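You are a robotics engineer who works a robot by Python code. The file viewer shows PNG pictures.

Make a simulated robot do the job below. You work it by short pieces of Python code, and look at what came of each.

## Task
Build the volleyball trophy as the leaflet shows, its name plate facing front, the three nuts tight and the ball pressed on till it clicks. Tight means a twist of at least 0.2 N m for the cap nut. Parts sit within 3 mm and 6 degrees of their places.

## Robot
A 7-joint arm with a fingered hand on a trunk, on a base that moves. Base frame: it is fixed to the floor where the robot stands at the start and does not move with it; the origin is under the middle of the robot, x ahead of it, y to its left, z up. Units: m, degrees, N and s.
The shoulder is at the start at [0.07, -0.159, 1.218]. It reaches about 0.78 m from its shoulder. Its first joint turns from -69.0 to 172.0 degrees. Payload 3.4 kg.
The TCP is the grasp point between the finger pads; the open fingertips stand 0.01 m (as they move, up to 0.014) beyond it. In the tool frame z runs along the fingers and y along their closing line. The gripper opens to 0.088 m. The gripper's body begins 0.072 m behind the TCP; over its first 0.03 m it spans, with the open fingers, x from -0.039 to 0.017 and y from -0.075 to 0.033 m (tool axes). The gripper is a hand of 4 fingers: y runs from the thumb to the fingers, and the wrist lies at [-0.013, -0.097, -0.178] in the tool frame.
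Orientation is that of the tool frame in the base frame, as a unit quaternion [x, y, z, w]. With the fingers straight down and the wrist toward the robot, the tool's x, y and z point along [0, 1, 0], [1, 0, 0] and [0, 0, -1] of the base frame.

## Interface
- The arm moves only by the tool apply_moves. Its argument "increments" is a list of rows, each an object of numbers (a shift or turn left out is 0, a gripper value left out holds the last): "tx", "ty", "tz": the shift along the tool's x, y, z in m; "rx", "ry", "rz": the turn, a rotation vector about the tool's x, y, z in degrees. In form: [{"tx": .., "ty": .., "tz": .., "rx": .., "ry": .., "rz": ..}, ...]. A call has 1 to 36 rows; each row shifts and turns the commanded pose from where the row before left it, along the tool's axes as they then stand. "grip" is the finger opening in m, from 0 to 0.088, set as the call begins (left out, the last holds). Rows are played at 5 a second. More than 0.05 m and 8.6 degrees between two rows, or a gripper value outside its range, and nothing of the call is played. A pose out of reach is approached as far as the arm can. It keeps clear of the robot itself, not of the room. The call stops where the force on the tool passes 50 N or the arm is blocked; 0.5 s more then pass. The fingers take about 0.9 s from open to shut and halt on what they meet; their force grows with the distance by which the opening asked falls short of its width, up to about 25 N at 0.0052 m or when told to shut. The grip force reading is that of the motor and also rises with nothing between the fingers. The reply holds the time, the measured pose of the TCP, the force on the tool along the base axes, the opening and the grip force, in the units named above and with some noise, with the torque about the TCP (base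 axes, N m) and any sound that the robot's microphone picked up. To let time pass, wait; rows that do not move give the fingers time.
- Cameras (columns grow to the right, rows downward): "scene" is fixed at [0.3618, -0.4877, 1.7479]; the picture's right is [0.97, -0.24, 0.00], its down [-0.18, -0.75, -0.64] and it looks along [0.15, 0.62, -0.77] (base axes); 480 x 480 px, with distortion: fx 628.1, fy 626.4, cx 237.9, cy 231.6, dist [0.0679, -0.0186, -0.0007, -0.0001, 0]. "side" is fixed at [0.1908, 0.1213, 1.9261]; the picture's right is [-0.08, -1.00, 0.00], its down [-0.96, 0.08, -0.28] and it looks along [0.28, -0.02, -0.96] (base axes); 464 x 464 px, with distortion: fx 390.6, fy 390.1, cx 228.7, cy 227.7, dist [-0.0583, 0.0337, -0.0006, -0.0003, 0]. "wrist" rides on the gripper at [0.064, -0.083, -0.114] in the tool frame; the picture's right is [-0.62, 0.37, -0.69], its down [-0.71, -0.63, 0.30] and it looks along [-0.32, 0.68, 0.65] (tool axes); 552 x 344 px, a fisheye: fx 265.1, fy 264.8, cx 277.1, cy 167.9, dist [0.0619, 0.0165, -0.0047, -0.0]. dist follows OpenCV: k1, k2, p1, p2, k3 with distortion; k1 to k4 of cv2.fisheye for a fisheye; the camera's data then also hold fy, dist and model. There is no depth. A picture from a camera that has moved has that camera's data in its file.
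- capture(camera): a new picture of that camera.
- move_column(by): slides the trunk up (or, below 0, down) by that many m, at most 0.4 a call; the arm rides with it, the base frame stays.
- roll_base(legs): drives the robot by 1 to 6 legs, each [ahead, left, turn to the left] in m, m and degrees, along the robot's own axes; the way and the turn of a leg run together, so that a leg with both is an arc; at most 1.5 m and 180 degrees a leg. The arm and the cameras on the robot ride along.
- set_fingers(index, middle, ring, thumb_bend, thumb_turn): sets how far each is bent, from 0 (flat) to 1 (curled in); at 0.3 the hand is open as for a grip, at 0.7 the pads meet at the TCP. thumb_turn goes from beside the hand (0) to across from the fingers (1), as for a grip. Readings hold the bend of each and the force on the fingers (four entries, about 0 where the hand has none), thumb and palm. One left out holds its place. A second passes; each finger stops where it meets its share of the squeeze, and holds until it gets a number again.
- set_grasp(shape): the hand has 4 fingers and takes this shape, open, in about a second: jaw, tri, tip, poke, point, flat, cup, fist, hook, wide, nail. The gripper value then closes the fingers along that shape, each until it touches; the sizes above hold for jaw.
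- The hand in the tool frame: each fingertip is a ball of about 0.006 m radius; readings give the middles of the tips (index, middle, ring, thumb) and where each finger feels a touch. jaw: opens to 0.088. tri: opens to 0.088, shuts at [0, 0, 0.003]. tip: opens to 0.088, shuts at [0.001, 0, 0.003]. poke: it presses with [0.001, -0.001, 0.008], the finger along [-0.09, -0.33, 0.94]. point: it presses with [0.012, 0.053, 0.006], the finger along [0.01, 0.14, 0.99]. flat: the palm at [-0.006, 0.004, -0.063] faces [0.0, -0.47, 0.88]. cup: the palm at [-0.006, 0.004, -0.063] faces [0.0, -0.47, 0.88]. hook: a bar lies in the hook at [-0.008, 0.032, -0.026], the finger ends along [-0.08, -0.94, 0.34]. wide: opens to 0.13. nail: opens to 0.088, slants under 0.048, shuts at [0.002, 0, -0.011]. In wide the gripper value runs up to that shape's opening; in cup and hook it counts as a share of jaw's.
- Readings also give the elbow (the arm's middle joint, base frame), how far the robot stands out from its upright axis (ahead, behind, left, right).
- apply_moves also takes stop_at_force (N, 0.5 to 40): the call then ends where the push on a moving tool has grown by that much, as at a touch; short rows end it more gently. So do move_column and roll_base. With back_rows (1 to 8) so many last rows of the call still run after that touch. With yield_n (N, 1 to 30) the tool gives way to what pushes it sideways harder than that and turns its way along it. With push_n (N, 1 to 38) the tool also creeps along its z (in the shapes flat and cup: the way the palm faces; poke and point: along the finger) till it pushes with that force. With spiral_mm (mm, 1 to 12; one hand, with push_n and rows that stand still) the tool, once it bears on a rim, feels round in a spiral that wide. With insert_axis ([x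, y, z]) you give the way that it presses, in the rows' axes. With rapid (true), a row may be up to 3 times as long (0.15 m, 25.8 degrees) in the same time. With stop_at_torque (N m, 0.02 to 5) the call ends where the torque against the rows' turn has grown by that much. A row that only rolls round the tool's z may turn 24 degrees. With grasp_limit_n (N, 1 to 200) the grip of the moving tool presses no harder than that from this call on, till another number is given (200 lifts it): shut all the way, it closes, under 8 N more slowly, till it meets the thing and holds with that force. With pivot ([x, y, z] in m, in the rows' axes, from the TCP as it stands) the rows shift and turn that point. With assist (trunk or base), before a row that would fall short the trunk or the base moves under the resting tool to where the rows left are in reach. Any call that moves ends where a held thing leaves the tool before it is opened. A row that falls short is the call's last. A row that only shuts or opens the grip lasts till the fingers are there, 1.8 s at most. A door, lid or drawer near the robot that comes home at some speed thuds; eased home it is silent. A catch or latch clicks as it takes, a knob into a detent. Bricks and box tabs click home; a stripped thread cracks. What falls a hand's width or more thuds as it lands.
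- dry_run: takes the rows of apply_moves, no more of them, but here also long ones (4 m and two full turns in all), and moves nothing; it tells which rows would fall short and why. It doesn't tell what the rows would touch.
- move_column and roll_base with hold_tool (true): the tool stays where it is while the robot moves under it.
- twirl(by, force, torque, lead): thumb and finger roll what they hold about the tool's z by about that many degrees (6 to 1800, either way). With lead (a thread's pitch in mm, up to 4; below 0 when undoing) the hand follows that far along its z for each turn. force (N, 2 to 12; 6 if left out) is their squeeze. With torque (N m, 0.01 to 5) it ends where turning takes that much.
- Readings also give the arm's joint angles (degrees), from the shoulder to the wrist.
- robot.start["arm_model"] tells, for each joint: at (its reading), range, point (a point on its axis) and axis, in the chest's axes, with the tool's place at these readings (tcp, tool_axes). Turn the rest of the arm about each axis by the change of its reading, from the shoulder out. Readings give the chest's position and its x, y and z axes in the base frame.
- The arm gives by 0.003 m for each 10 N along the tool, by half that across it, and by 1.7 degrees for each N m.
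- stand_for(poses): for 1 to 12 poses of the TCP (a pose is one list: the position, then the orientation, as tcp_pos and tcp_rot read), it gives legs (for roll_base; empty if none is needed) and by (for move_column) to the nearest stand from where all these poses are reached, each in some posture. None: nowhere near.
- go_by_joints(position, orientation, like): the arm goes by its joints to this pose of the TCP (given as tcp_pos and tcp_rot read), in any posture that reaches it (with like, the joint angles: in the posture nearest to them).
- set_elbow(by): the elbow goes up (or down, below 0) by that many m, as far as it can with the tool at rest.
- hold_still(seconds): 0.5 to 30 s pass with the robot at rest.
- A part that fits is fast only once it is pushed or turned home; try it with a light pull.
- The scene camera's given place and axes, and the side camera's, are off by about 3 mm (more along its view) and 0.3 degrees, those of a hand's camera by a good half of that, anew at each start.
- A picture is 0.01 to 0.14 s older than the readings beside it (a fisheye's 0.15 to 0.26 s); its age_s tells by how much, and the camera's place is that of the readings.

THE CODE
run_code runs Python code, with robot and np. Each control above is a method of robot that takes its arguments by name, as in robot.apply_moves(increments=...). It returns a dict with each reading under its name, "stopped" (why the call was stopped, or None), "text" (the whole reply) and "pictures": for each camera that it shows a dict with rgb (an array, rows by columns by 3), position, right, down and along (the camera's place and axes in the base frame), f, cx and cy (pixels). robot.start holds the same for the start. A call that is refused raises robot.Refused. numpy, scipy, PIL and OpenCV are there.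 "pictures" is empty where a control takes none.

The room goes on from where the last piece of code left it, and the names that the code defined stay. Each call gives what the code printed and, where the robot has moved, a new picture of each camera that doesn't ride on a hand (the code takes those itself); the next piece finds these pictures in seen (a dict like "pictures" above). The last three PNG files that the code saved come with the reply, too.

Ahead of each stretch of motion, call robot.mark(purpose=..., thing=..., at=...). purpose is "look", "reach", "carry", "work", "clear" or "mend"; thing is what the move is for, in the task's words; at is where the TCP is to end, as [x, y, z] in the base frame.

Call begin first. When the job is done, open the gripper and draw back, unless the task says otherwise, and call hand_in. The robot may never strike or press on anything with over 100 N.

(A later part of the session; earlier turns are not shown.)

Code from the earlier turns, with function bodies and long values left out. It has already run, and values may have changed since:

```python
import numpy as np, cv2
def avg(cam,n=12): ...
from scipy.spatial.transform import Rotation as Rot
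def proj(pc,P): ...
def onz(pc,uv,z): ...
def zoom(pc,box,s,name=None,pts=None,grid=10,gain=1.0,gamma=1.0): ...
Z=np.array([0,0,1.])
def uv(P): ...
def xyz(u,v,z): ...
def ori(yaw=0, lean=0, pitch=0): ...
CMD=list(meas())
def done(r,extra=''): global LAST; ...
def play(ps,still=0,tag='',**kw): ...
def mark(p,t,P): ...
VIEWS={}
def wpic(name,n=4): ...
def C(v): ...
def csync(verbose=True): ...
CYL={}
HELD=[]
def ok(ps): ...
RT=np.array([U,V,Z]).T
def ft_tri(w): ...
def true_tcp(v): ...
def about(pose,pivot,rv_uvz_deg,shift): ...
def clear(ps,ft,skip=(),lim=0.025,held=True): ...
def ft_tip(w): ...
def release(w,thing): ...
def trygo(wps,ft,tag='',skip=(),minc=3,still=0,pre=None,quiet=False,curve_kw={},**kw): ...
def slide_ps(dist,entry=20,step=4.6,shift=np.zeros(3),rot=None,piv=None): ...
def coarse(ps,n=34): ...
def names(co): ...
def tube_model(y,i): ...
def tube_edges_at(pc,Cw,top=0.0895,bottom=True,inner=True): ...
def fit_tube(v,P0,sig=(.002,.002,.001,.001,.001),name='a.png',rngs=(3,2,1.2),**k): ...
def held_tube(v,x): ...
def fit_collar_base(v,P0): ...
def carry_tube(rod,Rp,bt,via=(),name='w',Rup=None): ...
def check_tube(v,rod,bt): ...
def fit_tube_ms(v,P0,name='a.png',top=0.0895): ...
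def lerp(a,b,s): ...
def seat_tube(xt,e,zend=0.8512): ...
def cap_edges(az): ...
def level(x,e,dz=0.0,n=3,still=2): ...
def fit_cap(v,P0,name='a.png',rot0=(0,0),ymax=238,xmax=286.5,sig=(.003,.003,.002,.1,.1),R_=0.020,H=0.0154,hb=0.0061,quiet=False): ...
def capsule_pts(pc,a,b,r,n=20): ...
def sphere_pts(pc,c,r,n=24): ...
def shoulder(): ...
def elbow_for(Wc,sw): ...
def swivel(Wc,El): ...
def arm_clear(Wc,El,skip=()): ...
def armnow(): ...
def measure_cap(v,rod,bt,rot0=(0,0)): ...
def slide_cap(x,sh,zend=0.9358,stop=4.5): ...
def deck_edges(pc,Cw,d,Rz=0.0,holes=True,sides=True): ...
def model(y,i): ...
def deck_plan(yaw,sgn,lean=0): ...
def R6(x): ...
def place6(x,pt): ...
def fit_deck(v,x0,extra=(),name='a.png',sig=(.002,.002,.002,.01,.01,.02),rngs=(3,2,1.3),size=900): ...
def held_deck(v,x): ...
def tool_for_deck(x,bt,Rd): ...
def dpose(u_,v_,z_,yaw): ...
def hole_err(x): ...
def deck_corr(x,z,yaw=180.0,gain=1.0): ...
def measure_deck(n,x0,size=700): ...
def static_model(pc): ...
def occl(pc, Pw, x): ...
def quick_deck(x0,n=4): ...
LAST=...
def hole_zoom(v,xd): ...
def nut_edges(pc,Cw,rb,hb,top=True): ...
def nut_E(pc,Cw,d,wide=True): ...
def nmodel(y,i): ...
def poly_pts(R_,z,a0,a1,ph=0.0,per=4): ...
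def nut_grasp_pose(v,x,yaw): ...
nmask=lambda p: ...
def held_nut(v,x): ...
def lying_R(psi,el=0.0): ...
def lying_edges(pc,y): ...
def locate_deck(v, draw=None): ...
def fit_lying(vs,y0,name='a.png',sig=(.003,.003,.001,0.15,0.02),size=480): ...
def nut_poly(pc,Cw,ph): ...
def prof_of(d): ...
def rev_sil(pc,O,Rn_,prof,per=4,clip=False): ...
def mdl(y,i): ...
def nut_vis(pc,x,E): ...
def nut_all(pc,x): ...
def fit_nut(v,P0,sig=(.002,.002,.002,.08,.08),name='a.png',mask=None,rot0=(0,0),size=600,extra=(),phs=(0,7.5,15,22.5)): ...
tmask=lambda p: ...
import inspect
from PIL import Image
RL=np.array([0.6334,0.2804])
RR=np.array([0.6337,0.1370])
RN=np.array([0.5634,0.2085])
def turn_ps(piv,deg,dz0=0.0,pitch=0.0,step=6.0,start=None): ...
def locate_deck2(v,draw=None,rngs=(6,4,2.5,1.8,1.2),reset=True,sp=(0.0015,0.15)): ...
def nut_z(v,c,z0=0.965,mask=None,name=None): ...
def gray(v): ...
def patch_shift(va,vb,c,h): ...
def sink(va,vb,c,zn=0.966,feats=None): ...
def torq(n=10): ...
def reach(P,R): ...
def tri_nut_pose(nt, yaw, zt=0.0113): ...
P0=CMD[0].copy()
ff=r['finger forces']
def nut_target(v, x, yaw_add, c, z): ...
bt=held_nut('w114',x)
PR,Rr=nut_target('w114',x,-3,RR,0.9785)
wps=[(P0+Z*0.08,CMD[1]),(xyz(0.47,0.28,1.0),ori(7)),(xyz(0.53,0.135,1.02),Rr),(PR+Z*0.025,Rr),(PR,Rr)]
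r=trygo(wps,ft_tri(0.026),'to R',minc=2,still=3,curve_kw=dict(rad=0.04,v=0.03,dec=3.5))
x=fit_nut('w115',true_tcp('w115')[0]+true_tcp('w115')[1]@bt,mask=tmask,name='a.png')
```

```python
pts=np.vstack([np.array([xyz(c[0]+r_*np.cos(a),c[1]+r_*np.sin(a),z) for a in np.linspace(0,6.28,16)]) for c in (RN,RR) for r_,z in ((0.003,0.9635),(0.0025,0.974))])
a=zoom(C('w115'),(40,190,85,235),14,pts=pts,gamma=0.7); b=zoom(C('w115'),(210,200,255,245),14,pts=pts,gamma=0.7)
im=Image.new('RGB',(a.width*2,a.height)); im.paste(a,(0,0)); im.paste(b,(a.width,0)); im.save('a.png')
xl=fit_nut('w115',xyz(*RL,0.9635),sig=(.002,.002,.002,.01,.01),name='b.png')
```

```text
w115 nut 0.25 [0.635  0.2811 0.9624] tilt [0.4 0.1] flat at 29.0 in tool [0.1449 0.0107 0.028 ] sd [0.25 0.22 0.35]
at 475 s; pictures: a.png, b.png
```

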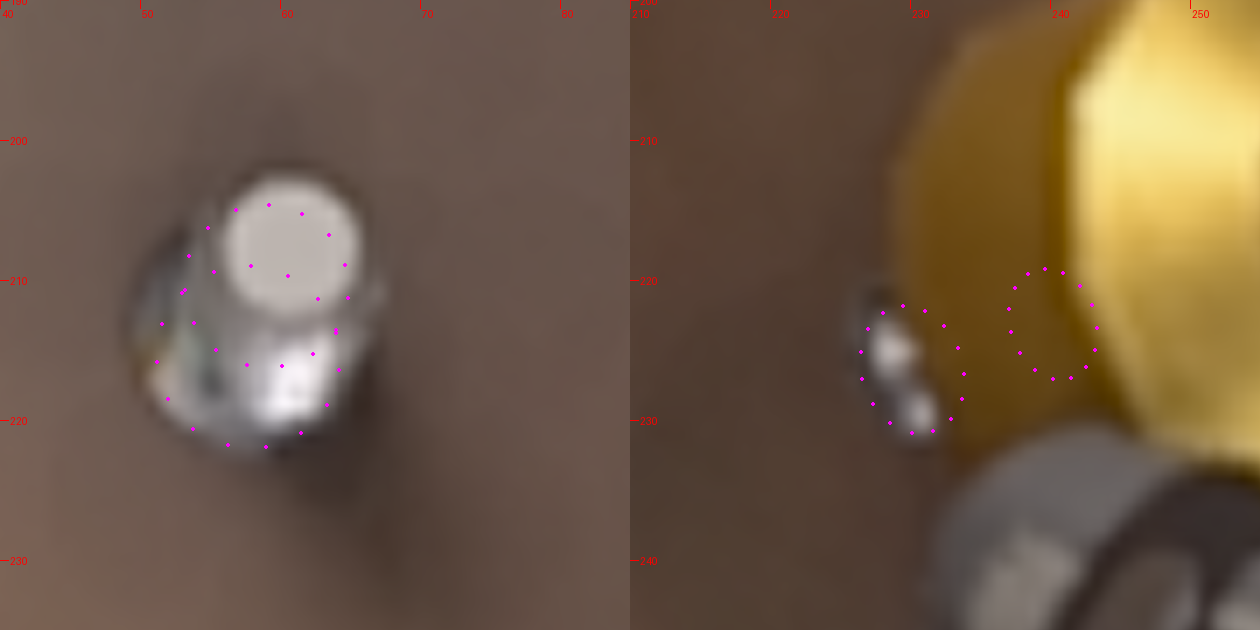

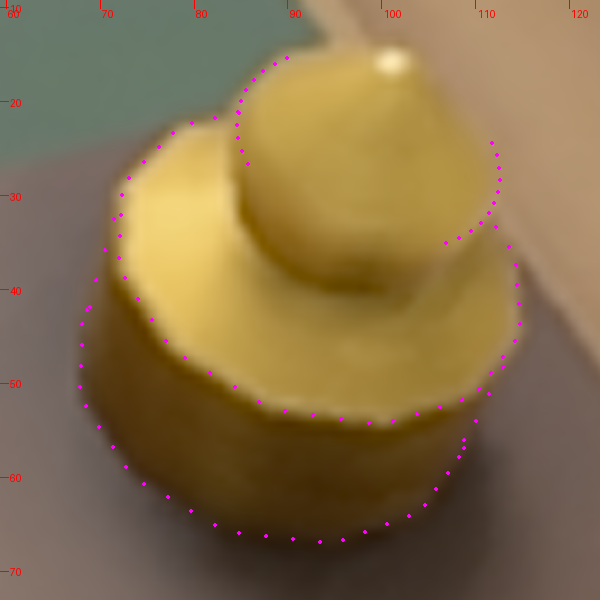

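```python
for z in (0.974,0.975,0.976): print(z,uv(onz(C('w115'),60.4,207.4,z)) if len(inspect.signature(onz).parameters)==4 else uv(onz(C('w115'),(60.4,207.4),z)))
for v,c in (('w99',RN),('w100',RN),('w102',RR),('w106',RN)):
    print(v,proj(C(v),xyz(*c,0.974)[None]))
ims=[]
for v,c in (('w100',RN),('w102',RR),('w106',RN)):
    p=proj(C(v),xyz(*c,0.970)[None])[0]; ims.append(zoom(C(v),(p[0]-15,p[1]-15,p[0]+15,p[1]+15),15,pts=pts,gamma=0.7,grid=5))
im=Image.new('RGB',(1350,450))
for i,m in enumerate(ims): im.paste(m,(450*i,0))
im.save('a.png')
```

```text
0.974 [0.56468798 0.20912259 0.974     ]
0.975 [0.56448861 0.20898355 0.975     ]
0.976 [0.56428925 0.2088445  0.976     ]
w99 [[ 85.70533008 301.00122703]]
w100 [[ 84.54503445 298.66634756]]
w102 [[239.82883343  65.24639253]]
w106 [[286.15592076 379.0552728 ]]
at 475 s; pictures: a.png
```

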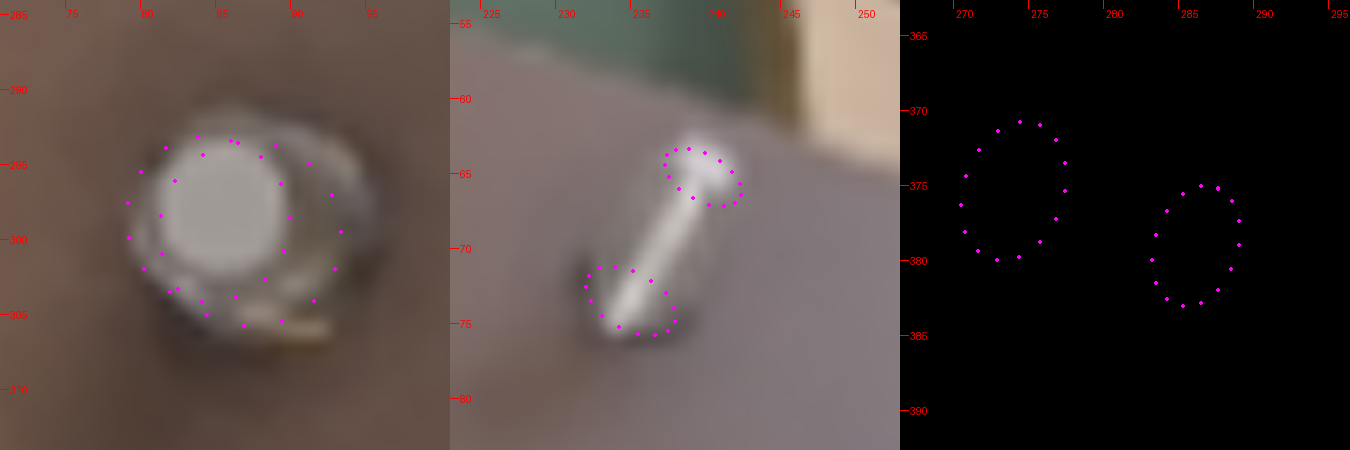

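```python
sh=xyz(0.0,0.0004,0)
zs=np.r_[0.8,1.8,2.8,np.arange(3.6,12.6,0.8)]
ps=[(CMD[0]+sh-Z*z/1000,CMD[1]) for z in zs]; print(ok(ps), clear(ps,ft_tri(0.026),held=False))
r=play(ps,tag='lower nut',stop_at_force=2.2)
if r['stopped']: csync()
r=done(robot.hold_still(seconds=0.5),'hold')
pc=wpic('w116',6); locate_deck2('w116',rngs=(2.5,1.8,1.2))
x=fit_nut('w116',true_tcp('w116')[0]+true_tcp('w116')[1]@bt,mask=tmask,name='a.png')
```

```text
(True, 'every row is in reach') {'deck2': (2.9, 'thumb'), 'rodR': (9.2, 'thumb'), 'capR': (13.9, 'thumb'), 'tubeR': (24.4, 'thumb')}
lower nut t 477.4 uvz [0.6344 0.1362 0.9844] err mm [-0.1 -0.3  7.2] deg [ 0.22 -0.09  0.03] F [ 1.1 -0.7 -1. ] T [-0.02, 0.03, 0.0] w 0.0158 ff 5.8 [3.9, 2.6, 0.1, 0.0, 5.3, 0.0] q [109.6, 52.8, 64.5, 114.7, -122.5, -56.1, 70.1] stop stopped in row 9: the force on the tool changed by as much as was asked; the commanded pose now lies on the row's line, as far along as the tool got ['touch: [[0.0073, 0.0098, 0.004], [-0.0042, 0.0093, 0.0064], -, [0.0011, -0.0138, 0.0027]]', "joints allow a turn about the tool's z of: [130.0, -200.0]", "stopped in row 9: the force on the tool changed by as much as was asked; the commanded pose now lies on the row's line, as far along as the tool got"]
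csync [-0.2 -0.2 -0. ] [-0.16  0.07 -0.02] 0.001 20
hold t 477.9 uvz [0.6344 0.1362 0.9847] err mm [0.2 0.2 0.3] deg [ 0.16 -0.07  0.02] F [-0.3 -0.2 -0.4] T [-0.01, 0.0, 0.01] w 0.0157 ff 5.8 [3.9, 2.6, 0.0, 0.1, 5.3, 0.0] q [109.6, 52.8, 64.5, 114.7, -122.5, -56.1, 70.1] stop None ['mean force: [1.09, 0.07, -0.33]', 'touch: [[0.0067, 0.0107, 0.0033], [-0.0035, 0.0099, 0.0074], -, [0.001, -0.0137, 0.0024]]']
locate_deck w116 118 med 0.22 [ 0.5 -1.5 -0.2] [-0.46  0.39 -0.07] tcp-cmd [-0.1 -0.3  0.3]
w116 nut 0.26 [0.6339 0.1365 0.9733] tilt [-0.5 -3.4] flat at 9.9 in tool [ 0.0008 -0.0009  0.0114] sd [0.41 0.17 0.45]
at 478 s; pictures: scene, side, a.png
```

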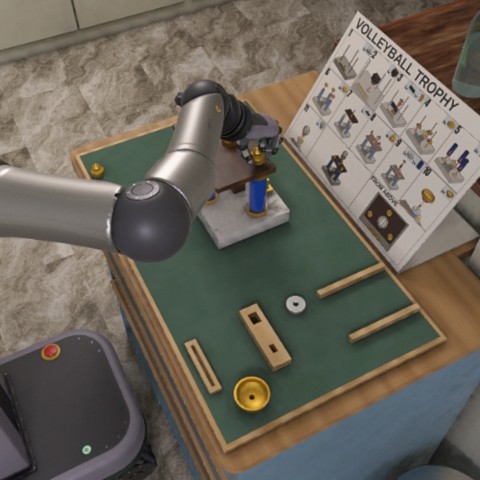

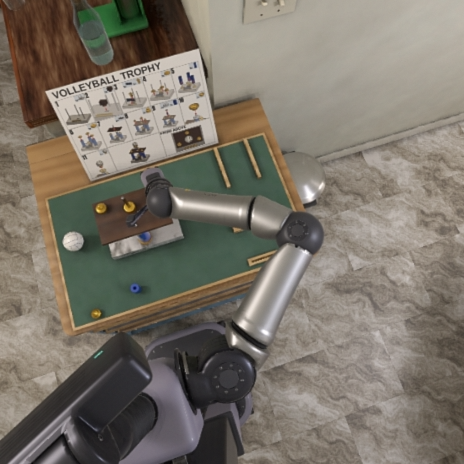

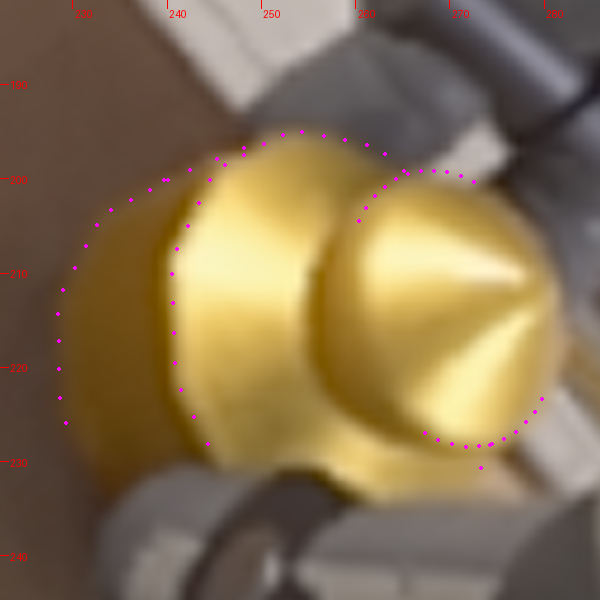

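```python
print(LAST['text'])
a=zoom(VIEWS['w115'],(215,160,315,270),6.5,gamma=0.6); b=zoom(VIEWS['w116'],(215,160,315,270),6.5,gamma=0.6)
im=Image.new('RGB',(a.width*2,a.height)); im.paste(a,(0,0)); im.paste(b,(a.width,0)); im.save('a.png')
VIEWS['s116']=avg('scene',10); p=proj(C('s116'),xyz(*RR,0.975)[None])[0]
zoom(C('s116'),(p[0]-25,p[1]-25,p[0]+25,p[1]+25),14,'b.png',gamma=0.7,pts=pts)
```

```text
time: 477.9
tcp_pos: [0.5851, 0.2805, 0.9847]
tcp_rot: [0.583, 0.812, 0.029, 0.018]
contact_force: [-0.2, -0.3, -0.4]
mean force: [1.09, 0.07, -0.33]
ft_torque: [-0.01, 0.0, 0.01]
gripper_width: 0.0157
finger_force: 5.8
shape: tri
bend: [0.64, 0.65, 1.0, 0.61, 1.0]
finger forces: [3.9, 2.6, 0.0, 0.1, 5.3, 0.0]
fingertips: [[0.0079, 0.0123, 0.0035], [-0.0064, 0.0122, 0.0031], [-0.0209, -0.0043, -0.0551], [0.0005, -0.0171, 0.003]]
touch: [[0.0067, 0.0107, 0.0033], [-0.0035, 0.0099, 0.0074], -, [0.001, -0.0137, 0.0024]]
joint angles: [109.6, 52.8, 64.5, 114.7, -122.5, -56.1, 70.1]
elbow: [0.3705, -0.0292, 1.2194]
trunk travel left (down, up): [-0.791, 0.049]
robot x, y, heading: [0.0397, 0.2692, 13.5]
stands out: [0.579, 0.251, 0.257, 0.439]
chest position: [0.0399, 0.2661, 1.1684]
chest axes: [[0.9719, 0.2355, -0.0008], [-0.2355, 0.9719, 0.0014], [0.0011, -0.0011, 1.0]]
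at 478 s; pictures: a.png, b.png
```

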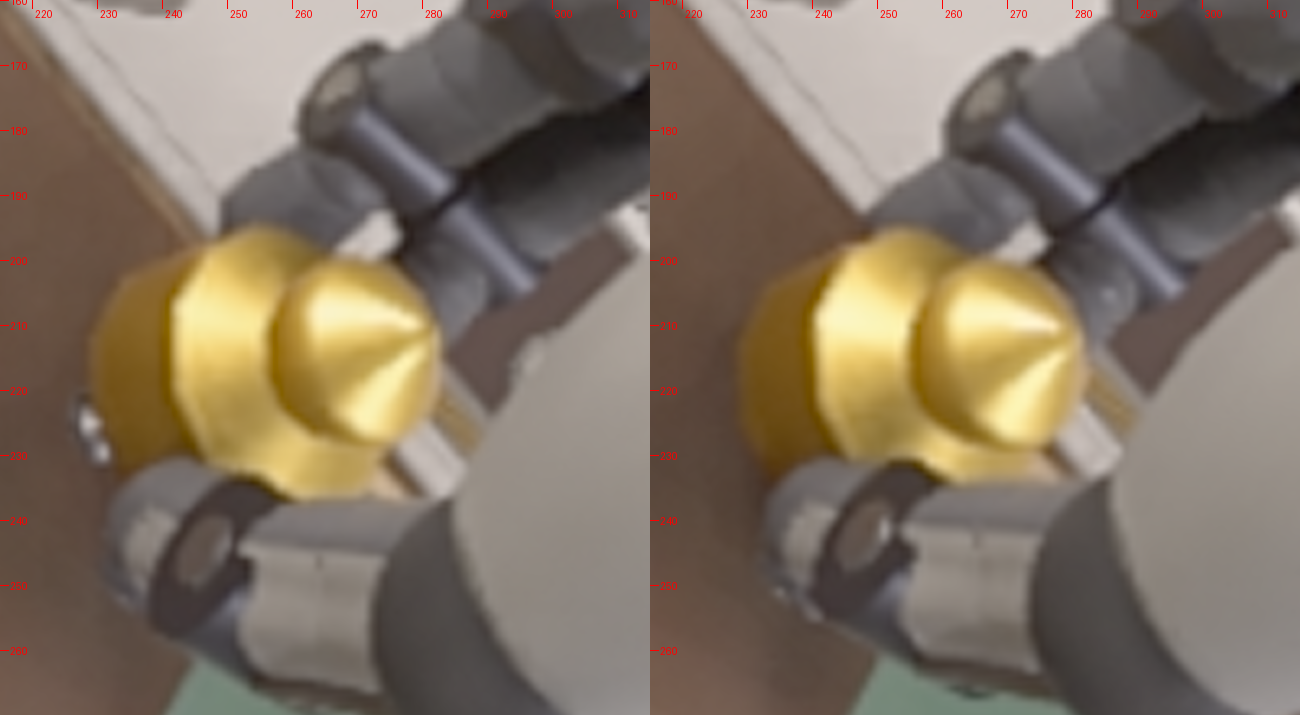

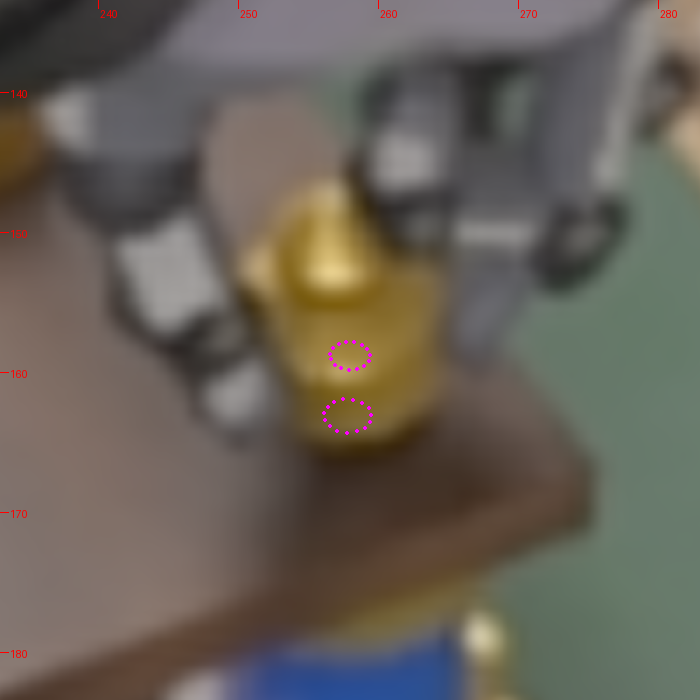

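```python
a0=(CMD[0].copy(),CMD[1].copy()); pv=CMD[0]+CMD[1]@bt
zs=np.r_[0.3,0.8,np.arange(1.5,7.6,0.75)]
ps=[]
for i,z in enumerate(zs):
    s=min(1,(i+1)/3); ps.append(about(a0,pv,[0,2.0*s,-1.2*(i+1)],xyz(0.0007*s,0.0001*s,-z/1000)))
print(ok(ps), clear(ps,ft_tri(0.026),held=False))
r=play(ps,tag='lower nut',stop_at_force=2.4)
if r['stopped']: csync()
r=done(robot.hold_still(seconds=0.5),'hold'); print(r['fingertips'])
pc=wpic('w117',6); locate_deck2('w117',rngs=(2.5,1.8,1.2))
x=fit_nut('w117',true_tcp('w117')[0]+true_tcp('w117')[1]@bt,mask=tmask,name='a.png')
```

```text
(True, 'every row is in reach') {'deck2': (3.2, 'thumb'), 'rodR': (8.6, 'thumb'), 'capR': (14.2, 'thumb'), 'tubeR': (24.7, 'thumb')}
lower nut t 480.8 uvz [0.635  0.135  0.9791] err mm [-0.1 -0.8  2.2] deg [ 0.09 -0.07  0.09] F [-0.8 -1.6  1.6] T [-0.02, -0.03, 0.04] w 0.0165 ff 6.2 [2.6, 2.4, 0.0, 0.0, 5.3, 0.1] q [109.3, 47.7, 64.2, 112.8, -122.4, -65.3, 83.6] stop None ['touch: [[0.0077, 0.0101, 0.0031], [-0.0053, 0.0087, 0.0059], -, [0.0011, -0.0144, 0.0021]]', "joints allow a turn about the tool's z of: [120.0, -210.0]"]
hold t 481.3 uvz [0.635 0.135 0.979] err mm [-0.1 -0.8  2.1] deg [-0.07 -0.04 -0.16] F [ 0.3 -1.2  1.3] T [0.0, -0.01, 0.01] w 0.0165 ff 6.3 [2.7, 2.7, 0.0, 0.1, 5.4, 0.0] q [109.3, 47.7, 64.2, 112.8, -122.4, -65.4, 83.8] stop None ['mean force: [0.44, -1.9, 0.91]', 'touch: [[0.0068, 0.0101, 0.0031], [-0.0038, 0.0093, 0.0064], -, [0.0008, -0.0148, 0.0021]]']
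[[0.0081, 0.0116, 0.0032], [-0.0064, 0.0122, 0.0031], [-0.0209, -0.0043, -0.0551], [0.0004, -0.0168, 0.0013]]
locate_deck w117 88 med 0.21 [ 0.  -0.3 -0.6] [-0.15  0.5   0.22] tcp-cmd [-0.1 -0.8  1.2]
w117 nut 0.26 [0.6347 0.1358 0.9663] tilt [0.1 0.1] flat at 28.2 in tool [ 0.0007 -0.0009  0.0117] sd [0.4  0.27 0.54]
at 481 s; pictures: scene, side, a.png
```

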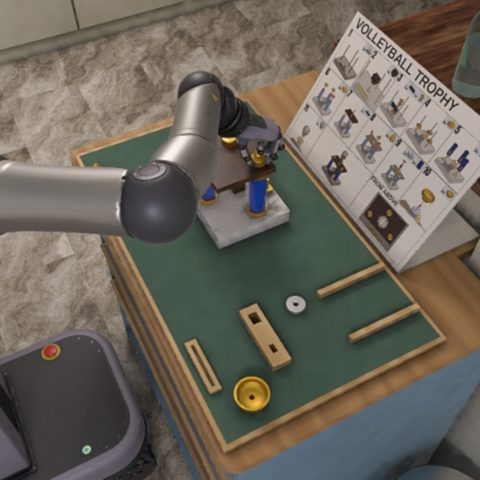

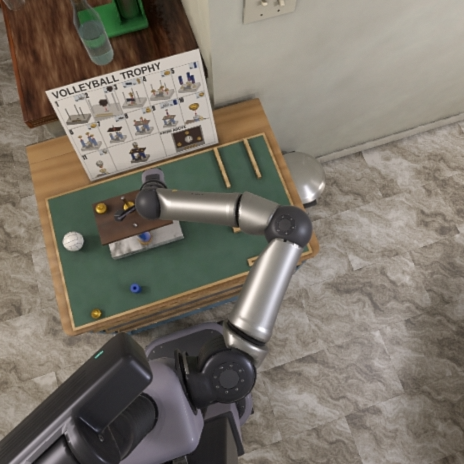

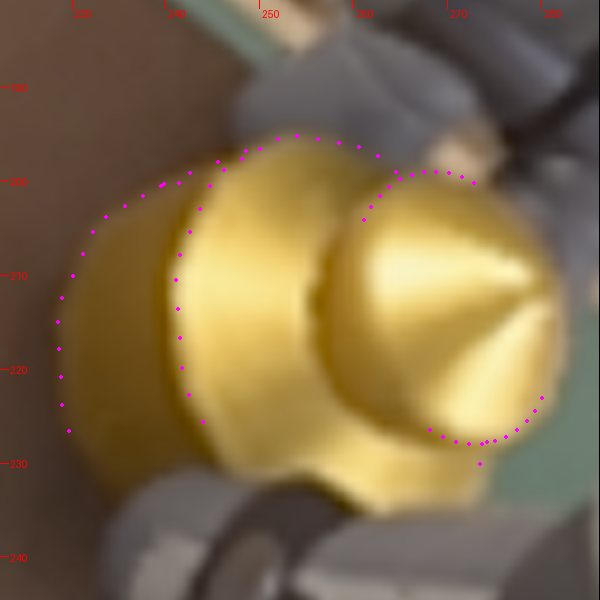

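```python
HELD[:]=[]
CYL['nutR']=(xyz(*RR,0)[:2],0.0137,0.9635,0.979); CYL['acornR']=(xyz(*RR,0)[:2],0.0085,0.979,0.996)
release(0.040,'second cap nut')
Pn=CMD[0]+CMD[1]@np.array([0.0007,-0.0012,0.0114]); Rv=ori(-5)
up=(Pn-Rv@np.array([0.0004,-0.0007,0.026]),Rv); print(uv(up[0]))
mark('reach','second cap nut',up[0]-Z*0.0145)
a0=(CMD[0].copy(),CMD[1].copy()); ps=[lerp(a0,up,s) for s in (0.25,0.65,1.0)]; print(ok(ps),clear(ps,ft_tri(0.04),held=False))
r=play(ps,tag='up')
r=done(robot.set_grasp(shape='tip'),'shape')
pc=wpic('w118',6); locate_deck2('w118',rngs=(2.5,1.8,1.2))
x=fit_nut('w118',xyz(0.6345,0.1365,0.9665),sig=(.002,.002,.002,.02,.02),name='a.png')
```

```text
open t 483.3 uvz [0.6355 0.1377 0.9772] err mm [0.4 1.8 0.3] deg [ 0.09 -0.07 -0.15] F [-0.3 -0.3 -0.1] T [-0.02, -0.01, -0.02] w 0.0392 ff 0.1 [0.1, 0.0, 0.0, 0.0, 0.0, 0.0] q [109.2, 47.5, 64.3, 112.8, -122.4, -65.4, 84.0] stop None ['mean force: [0.18, -0.51, 0.06]', "joints allow a turn about the tool's z of: [120.0, -210.0]"]
[0.6349894  0.13621038 0.99141936]
(True, 'every row is in reach') {'nutR': (5.0, 'thumb'), 'deck2': (6.9, 'thumb'), 'acornR': (10.3, 'thumb'), 'rodR': (15.8, 'thumb'), 'capR': (18.4, 'thumb')}
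up t 484.5 uvz [0.6359 0.1363 0.9912] err mm [ 0.9  0.1 -0.2] deg [0.03 0.16 0.01] F [ 0.1  0.4 -0.5] T [0.01, -0.01, 0.0] w 0.0392 ff 0.1 [0.0, 0.0, 0.0, 0.0, 0.0, 0.0] q [111.2, 48.1, 65.0, 111.6, -117.0, -64.3, 77.2] stop None ["joints allow a turn about the tool's z of: [130.0, -200.0]"]
shape t 485.4 uvz [0.636  0.1365 0.9913] err mm [ 1.   0.3 -0.1] deg [0.03 0.16 0.01] F [ 0.5  0.7 -0.1] T [0.0, -0.02, 0.0] w 0.079 ff 0.0 [0.0, 0.0, 0.0, 0.0, 0.0, 0.1] q [111.2, 48.0, 65.0, 111.5, -117.0, -64.3, 77.2] stop None []
locate_deck w118 101 med 0.22 [-0.9  0.1 -1.1] [-0.09  0.48  0.14] tcp-cmd [0.2 0.4 0.7]
w118 nut 0.27 [0.6339 0.1367 0.9679] tilt [-0.1  0.2] flat at 29.1 in tool [ 0.     -0.0014  0.0241] sd [0.21 0.18 0.33]
at 486 s; pictures: scene, side, a.png
```

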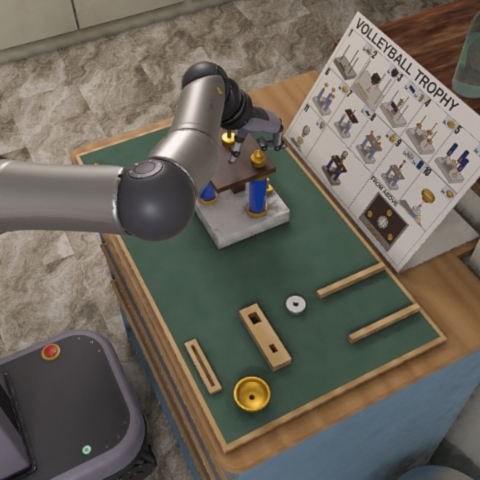

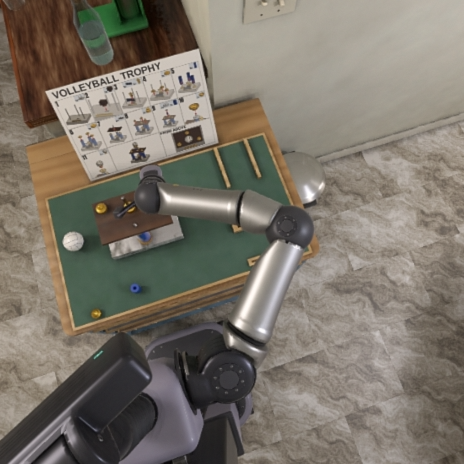

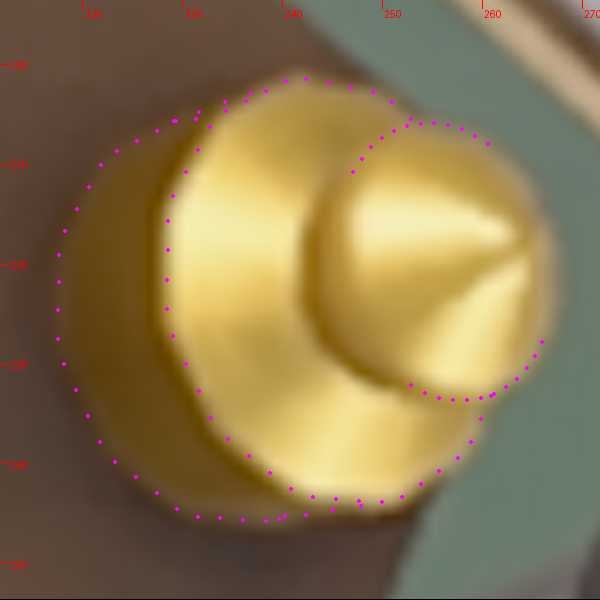

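```python
t=(CMD[0]+CMD[1]@np.array([-0.0003,-0.0005,0.0127]),CMD[1]); a0=(CMD[0].copy(),CMD[1].copy())
ps=[lerp(a0,t,s) for s in (0.25,0.6,0.85,1.0)]; print(ok(ps))
r=play(ps,still=2,tag='down',grip=0.036,stop_at_force=5)
if not r['stopped']:
    pc=wpic('w119',6); locate_deck2('w119',rngs=(2.5,1.8,1.2))
    x=fit_nut('w119',xyz(0.634,0.1367,0.967),sig=(.002,.002,.002,.02,.02),name=None,mask=lambda p:p[:,1]<238)
    mark('work','second cap nut',CMD[0]-Z*0.0025)
    r=done(robot.twirl(by=1150,force=6,torque=0.1,lead=0.7),'twirl'); print(r['text']); csync()
    pc=wpic('w120',6); locate_deck2('w120',rngs=(2.5,1.8,1.2))
    x=fit_nut('w120',true_tcp('w120')[0]+true_tcp('w120')[1]@np.array([0.0005,-0.0007,0.012]),mask=tmask,sig=(.002,.002,.002,.02,.02),name='a.png')
```

```text
(True, 'every row is in reach')
down t 487.4 uvz [0.6338 0.1366 0.9797] err mm [-0.7  0.7  1. ] deg [0.03 0.16 0.01] F [-0.5 -0.6  0.3] T [0.02, 0.0, 0.01] w 0.036 ff 0.1 [0.1, 0.0, 0.0, 0.1, 0.1, 0.1] q [110.0, 47.8, 64.0, 111.6, -118.8, -63.3, 78.6] stop None ['mean force: [0.03, -0.13, 0.19]', "joints allow a turn about the tool's z of: [130.0, -200.0]"]
locate_deck w119 98 med 0.23 [-0.2 -1.2 -1. ] [-0.05  0.52  0.18] tcp-cmd [0.1 0.7 0.8]
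w119 nut 0.24 [0.6344 0.1361 0.9675] tilt [-0.9 -0.9] flat at 29.0 in tool [-0.0005 -0.0002  0.012 ] sd [0.33 0.24 0.43]
twirl t 547.1 uvz [0.6352 0.1372 0.978 ] err mm [ 0.7  1.3 -0.7] deg [0.03 0.16 0.01] F [-0.1  0.2 -0.2] T [-0.01, -0.04, 0.0] w 0.0277 ff 0.0 [0.1, 0.1, 0.1, 0.0, 0.1, 0.1] q [109.9, 47.7, 63.9, 111.6, -119.1, -63.2, 78.8] stop None ['mean force: [-0.22, 0.03, -0.01]', 'fingers rolled: 1147.0', 'strokes: 29']
time: 547.1
tcp_pos: [0.5856, 0.2817, 0.978]
tcp_rot: [0.653, 0.758, -0.001, -0.001]
contact_force: [-0.2, 0.2, -0.2]
mean force: [-0.22, 0.03, -0.01]
ft_torque: [-0.01, -0.04, 0.0]
gripper_width: 0.0277
finger_force: 0.0
shape: tip
bend: [0.57, 0.95, 0.97, 0.58, 1.0]
finger forces: [0.1, 0.1, 0.1, 0.0, 0.1, 0.1]
fingertips: [[0.0052, 0.0201, 0.0038], [-0.0074, -0.0035, -0.0423], [-0.0212, -0.0049, -0.0491], [-0.0043, -0.0215, 0.003]]
joint angles: [109.9, 47.7, 63.9, 111.6, -119.1, -63.2, 78.8]
elbow: [0.3827, -0.0103, 1.2296]
trunk travel left (down, up): [-0.791, 0.049]
robot x, y, heading: [0.0397, 0.2692, 13.5]
stands out: [0.575, 0.251, 0.257, 0.422]
chest position: [0.0397, 0.2663, 1.1684]
chest axes: [[0.9719, 0.2355, -0.0007], [-0.2355, 0.9719, 0.0012], [0.0009, -0.001, 1.0]]
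fingers rolled: 1147.0
strokes: 29
csync [ 0.2  0.6 -2.2] [-0.07  0.04  0.  ] 0.0013 20
locate_deck w120 100 med 0.21 [-0.2 -0.4 -1.1] [-0.02  0.69  0.03] tcp-cmd [0.2 0.5 1.7]
w120 nut 0.26 [0.6339 0.1367 0.9649] tilt [-0.5  1. ] flat at 9.6 in tool [-0.0003 -0.001   0.0134] sd [0.39 0.26 0.51]
at 547 s; pictures: scene, side, a.png
```

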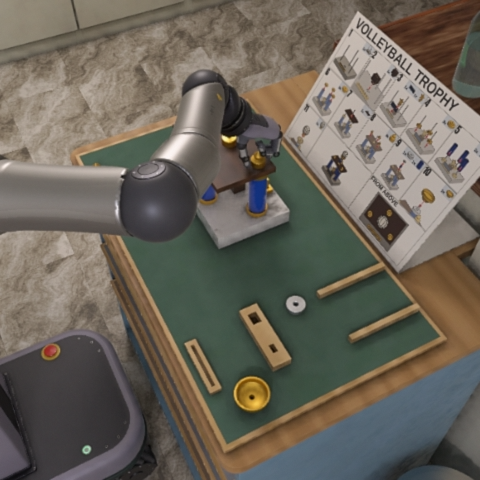

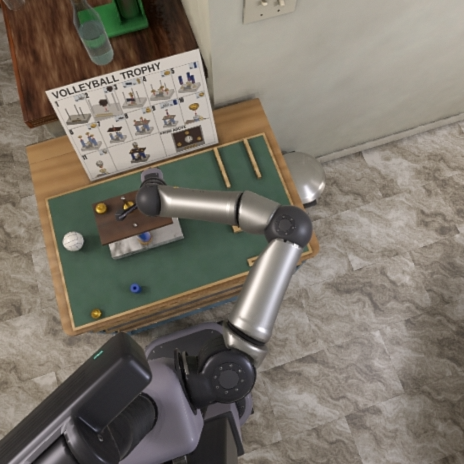

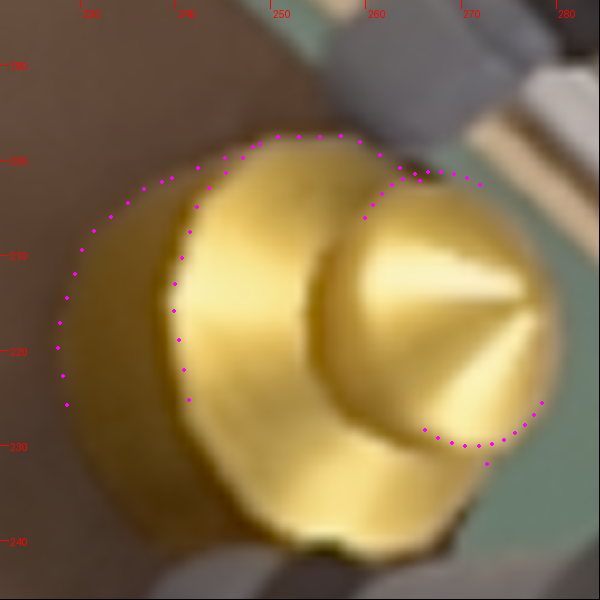

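```python
mark('work','second cap nut',CMD[0]-Z*0.001)
r=done(robot.twirl(by=450,force=6,torque=0.1,lead=1.4),'twirl'); print(r['text']); csync()
pc=wpic('w121',6); locate_deck2('w121',rngs=(2.5,1.8,1.2))
x=fit_nut('w121',true_tcp('w121')[0]+true_tcp('w121')[1]@np.array([0.0,-0.0007,0.013]),mask=tmask,sig=(.002,.002,.002,.02,.02),name='a.png')
```

```text
twirl t 572.6 uvz [0.6353 0.136  0.9755] err mm [ 0.7 -0.5 -1. ] deg [ 4.100e-01  4.000e-02 -4.542e+01] F [-0.3  0.4 -0.6] T [-0.01, 0.0, 0.03] w 0.0335 ff 0.1 [0.0, 0.0, 0.0, 0.0, 0.0, 0.1] q [109.4, 32.0, 63.3, 101.0, -109.5, -88.3, 119.6] stop the twist at the wrist rose to the torque asked for ['mean force: [-0.1, 0.05, 0.24]', 'fingers rolled: 122.0', 'strokes: 5', 'stopped: the twist at the wrist rose to the torque asked for']
time: 572.6
tcp_pos: [0.586, 0.2806, 0.9755]
tcp_rot: [0.895, 0.447, 0.001, -0.003]
contact_force: [-0.4, 0.3, -0.6]
mean force: [-0.1, 0.05, 0.24]
ft_torque: [-0.01, 0.0, 0.03]
gripper_width: 0.0335
finger_force: 0.1
shape: tip
bend: [0.55, 0.93, 0.95, 0.55, 1.0]
finger forces: [0.0, 0.0, 0.0, 0.0, 0.0, 0.1]
fingertips: [[0.001, 0.0221, 0.0031], [-0.0073, -0.0031, -0.0401], [-0.0206, -0.0069, -0.0463], [0.0, -0.0224, 0.0023]]
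joint angles: [109.4, 32.0, 63.3, 101.0, -109.5, -88.3, 119.6]
elbow: [0.408, 0.0681, 1.2403]
trunk travel left (down, up): [-0.791, 0.049]
robot x, y, heading: [0.0397, 0.2692, 13.5]
stands out: [0.57, 0.251, 0.257, 0.359]
chest position: [0.0398, 0.2665, 1.1684]
chest axes: [[0.9719, 0.2355, -0.0008], [-0.2355, 0.9719, 0.001], [0.001, -0.0007, 1.0]]
fingers rolled: 122.0
strokes: 5
stopped: the twist at the wrist rose to the torque asked for
csync [-0.1  0.1 -1.1] [  0.45   0.17 -45.25] 0.0013 20
locate_deck w121 65 med 0.2 [0.4 0.2 0.9] [0.12 0.   0.34] tcp-cmd [ 0.1 -0.5  0. ]
w121 nut 0.24 [0.6335 0.1356 0.9639] tilt [-2.  -0.8] flat at 24.3 in tool [-0.0013 -0.0002  0.0116] sd [0.14 0.38 0.47]
at 573 s; pictures: scene, side, a.png
```

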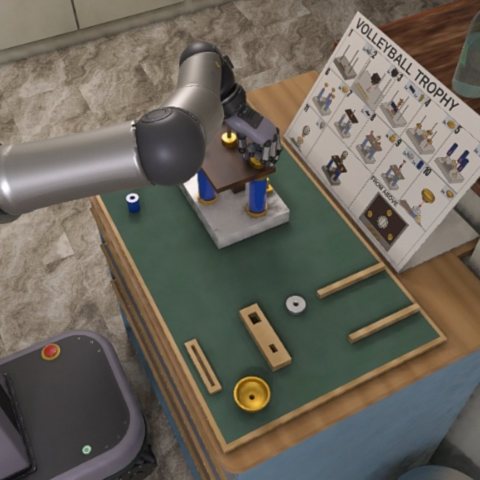

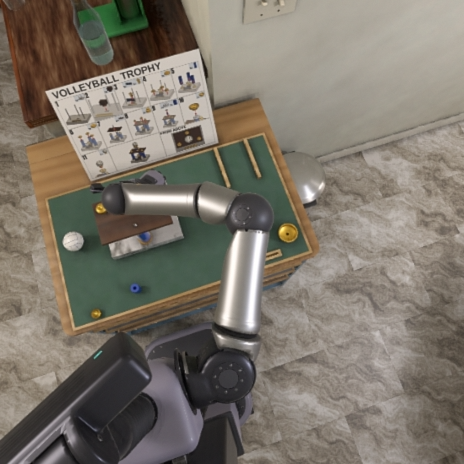

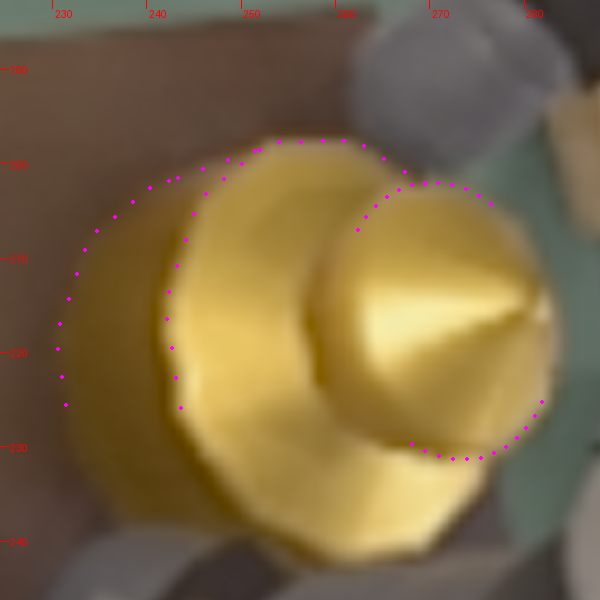

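```python
def tighten(thing,nt,tq=0.27,mx=42,step=1.4):
    mark('work',thing,CMD[0])
    t=(CMD[0]+CMD[1]@np.array([nt[0]-0.0001,nt[1]*0.5,0])*0.8,CMD[1])
    r=play([t],tag='shut',grip=0.0,grasp_limit_n=18,still=4)
    piv=CMD[0].copy(); a0=(CMD[0].copy(),CMD[1].copy())
    ps=[about(a0,piv,[0,0,-d],np.zeros(3)) for d in np.arange(step,mx+.01,step)]; g=ok(ps); print(g,clear(ps,ft_tip(0.026),held=False,skip=('nutL','nutR','nutN','acornL','acornR','acornN')))
    if not g[0]: return
    r=play(ps,tag='tighten',stop_at_torque=tq)
    if r['stopped']: csync()
    return done(robot.hold_still(seconds=0.5),'hold')
r=tighten('second cap nut',(-0.0013,-0.0002))
pc=wpic('w122',6); locate_deck2('w122',rngs=(2.5,1.8,1.2))
x=fit_nut('w122',true_tcp('w122')[0]+true_tcp('w122')[1]@np.array([0.0,0,0.012]),mask=tmask,sig=(.002,.002,.002,.02,.02),name='a.png')
```

```text
shut t 574.2 uvz [0.6323 0.1352 0.9741] err mm [-1.3 -0.8 -1.3] deg [-0.11  0.01 -0.43] F [-4.4 -3.4 -0.2] T [-0.04, 0.0, -0.11] w 0.021 ff 18.1 [15.9, 0.0, 0.0, 0.1, 14.1, 0.0] q [109.5, 32.3, 63.1, 101.6, -109.5, -88.5, 119.8] stop None ['mean force: [-1.2, -1.09, 0.25]', 'touch: [[0.0031, 0.0129, 0.003], -, -, [0.0004, -0.0141, 0.0002]]', "joints allow a turn about the tool's z of: [110.0, -250.0]"]
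(True, 'every row is in reach') {'deck2': (1.8, 'f0'), 'rodR': (9.2, 'thumb'), 'capR': (12.8, 'f0'), 'tubeR': (23.5, 'f0'), 'stud': (24.3, 'ring')}
tighten t 581.3 uvz [0.6302 0.1363 0.9761] err mm [-3.4  0.3  0.7] deg [ 0.05 -0.04  0.57] F [-8.6  0.  -0.7] T [0.0, 0.0, 0.22] w 0.0196 ff 18.1 [14.9, 0.1, 0.1, 0.1, 18.8, 0.0] q [109.9, 18.2, 57.1, 81.3, -86.3, -99.0, 147.0] stop None ['touch: [[0.0007, 0.0118, 0.0034], -, -, [0.0019, -0.0136, 0.0014]]', "joints allow a turn about the tool's z of: [70.0, -290.0]"]
hold t 581.8 uvz [0.6304 0.1364 0.9761] err mm [-3.3  0.4  0.7] deg [ 0.05 -0.04  0.57] F [-8.9  0.1  0.7] T [-0.02, 0.02, 0.22] w 0.0197 ff 18.2 [15.3, 0.0, 0.0, 0.1, 18.6, 0.0] q [109.9, 18.1, 57.1, 81.1, -86.3, -99.1, 147.1] stop None ['mean force: [-8.63, -1.51, 0.14]', 'touch: [[-0.0001, 0.0116, 0.0027], -, -, [0.0009, -0.0126, 0.0025]]']
locate_deck w122 64 med 0.22 [-1.8 -1.3  1.7] [-0.24  0.63 -0.3 ] tcp-cmd [-2.9  0.3 -2. ]
w122 nut 0.44 [0.634  0.136  0.9618] tilt [-0.9  1.4] flat at 29.2 in tool [0.0034 0.0003 0.0116] sd [0.23 0.34 0.42]
at 582 s; pictures: scene, side, a.png
```

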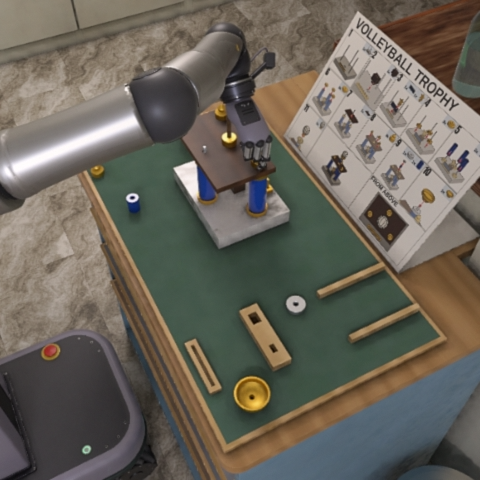

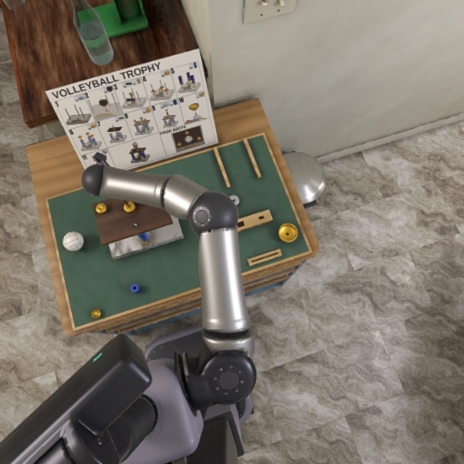

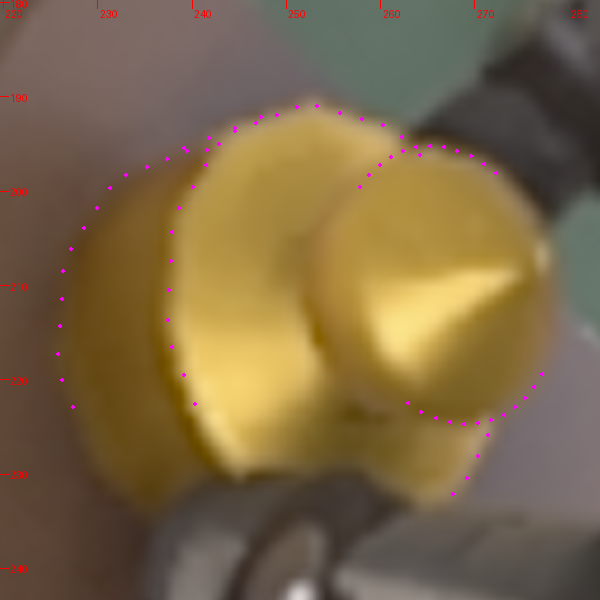

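```python
mark('mend','second cap nut',CMD[0])
r=play([(CMD[0].copy(),CMD[1])],tag='open',grip=0.034,still=3)
pc=wpic('w123',6); locate_deck2('w123',rngs=(2.5,1.8,1.2),draw='b.png')
x=fit_nut('w123',true_tcp('w123')[0]+true_tcp('w123')[1]@np.array([0.0,0,0.012]),mask=lambda p:p[:,1]<238,sig=(.002,.002,.002,.02,.02),name='a.png')
VIEWS['s123']=avg('scene',10)
for c in ((221,243),(287,213),(205,200)): print(patch_shift('s107','s123',c,6))
```

```text
open t 584.5 uvz [0.6302 0.1366 0.9741] err mm [-3.4  0.5 -1.3] deg [-0.07 -0.03  0.8 ] F [-0.8 -0.2 -0.2] T [0.0, 0.01, -0.05] w 0.0341 ff 0.1 [0.1, 0.1, 0.0, 0.1, 0.0, 0.0] q [110.1, 18.2, 57.1, 81.5, -86.2, -99.0, 147.1] stop None ['mean force: [-0.69, -0.61, -0.46]', "joints allow a turn about the tool's z of: [70.0, -290.0]"]
locate_deck w123 72 med 0.19 [-1.2 -4.1 -0.1] [-0.98  0.54 -0.48] tcp-cmd [-1.5  0.6 -0.2]
w123 nut 0.26 [0.6344 0.1363 0.9644] tilt [-0.1  1.7] flat at 2.8 in tool [0.0024 0.0004 0.0108] sd [0.18 0.24 0.36]
(array([ 0.21875, -0.125  ]), np.float32(2.3686514))
(array([ 0.09375, -0.03125]), np.float32(2.7028909))
(array([-0.25  ,  0.0625]), np.float32(9.847908))
at 585 s; pictures: scene, side, b.png, a.png
```

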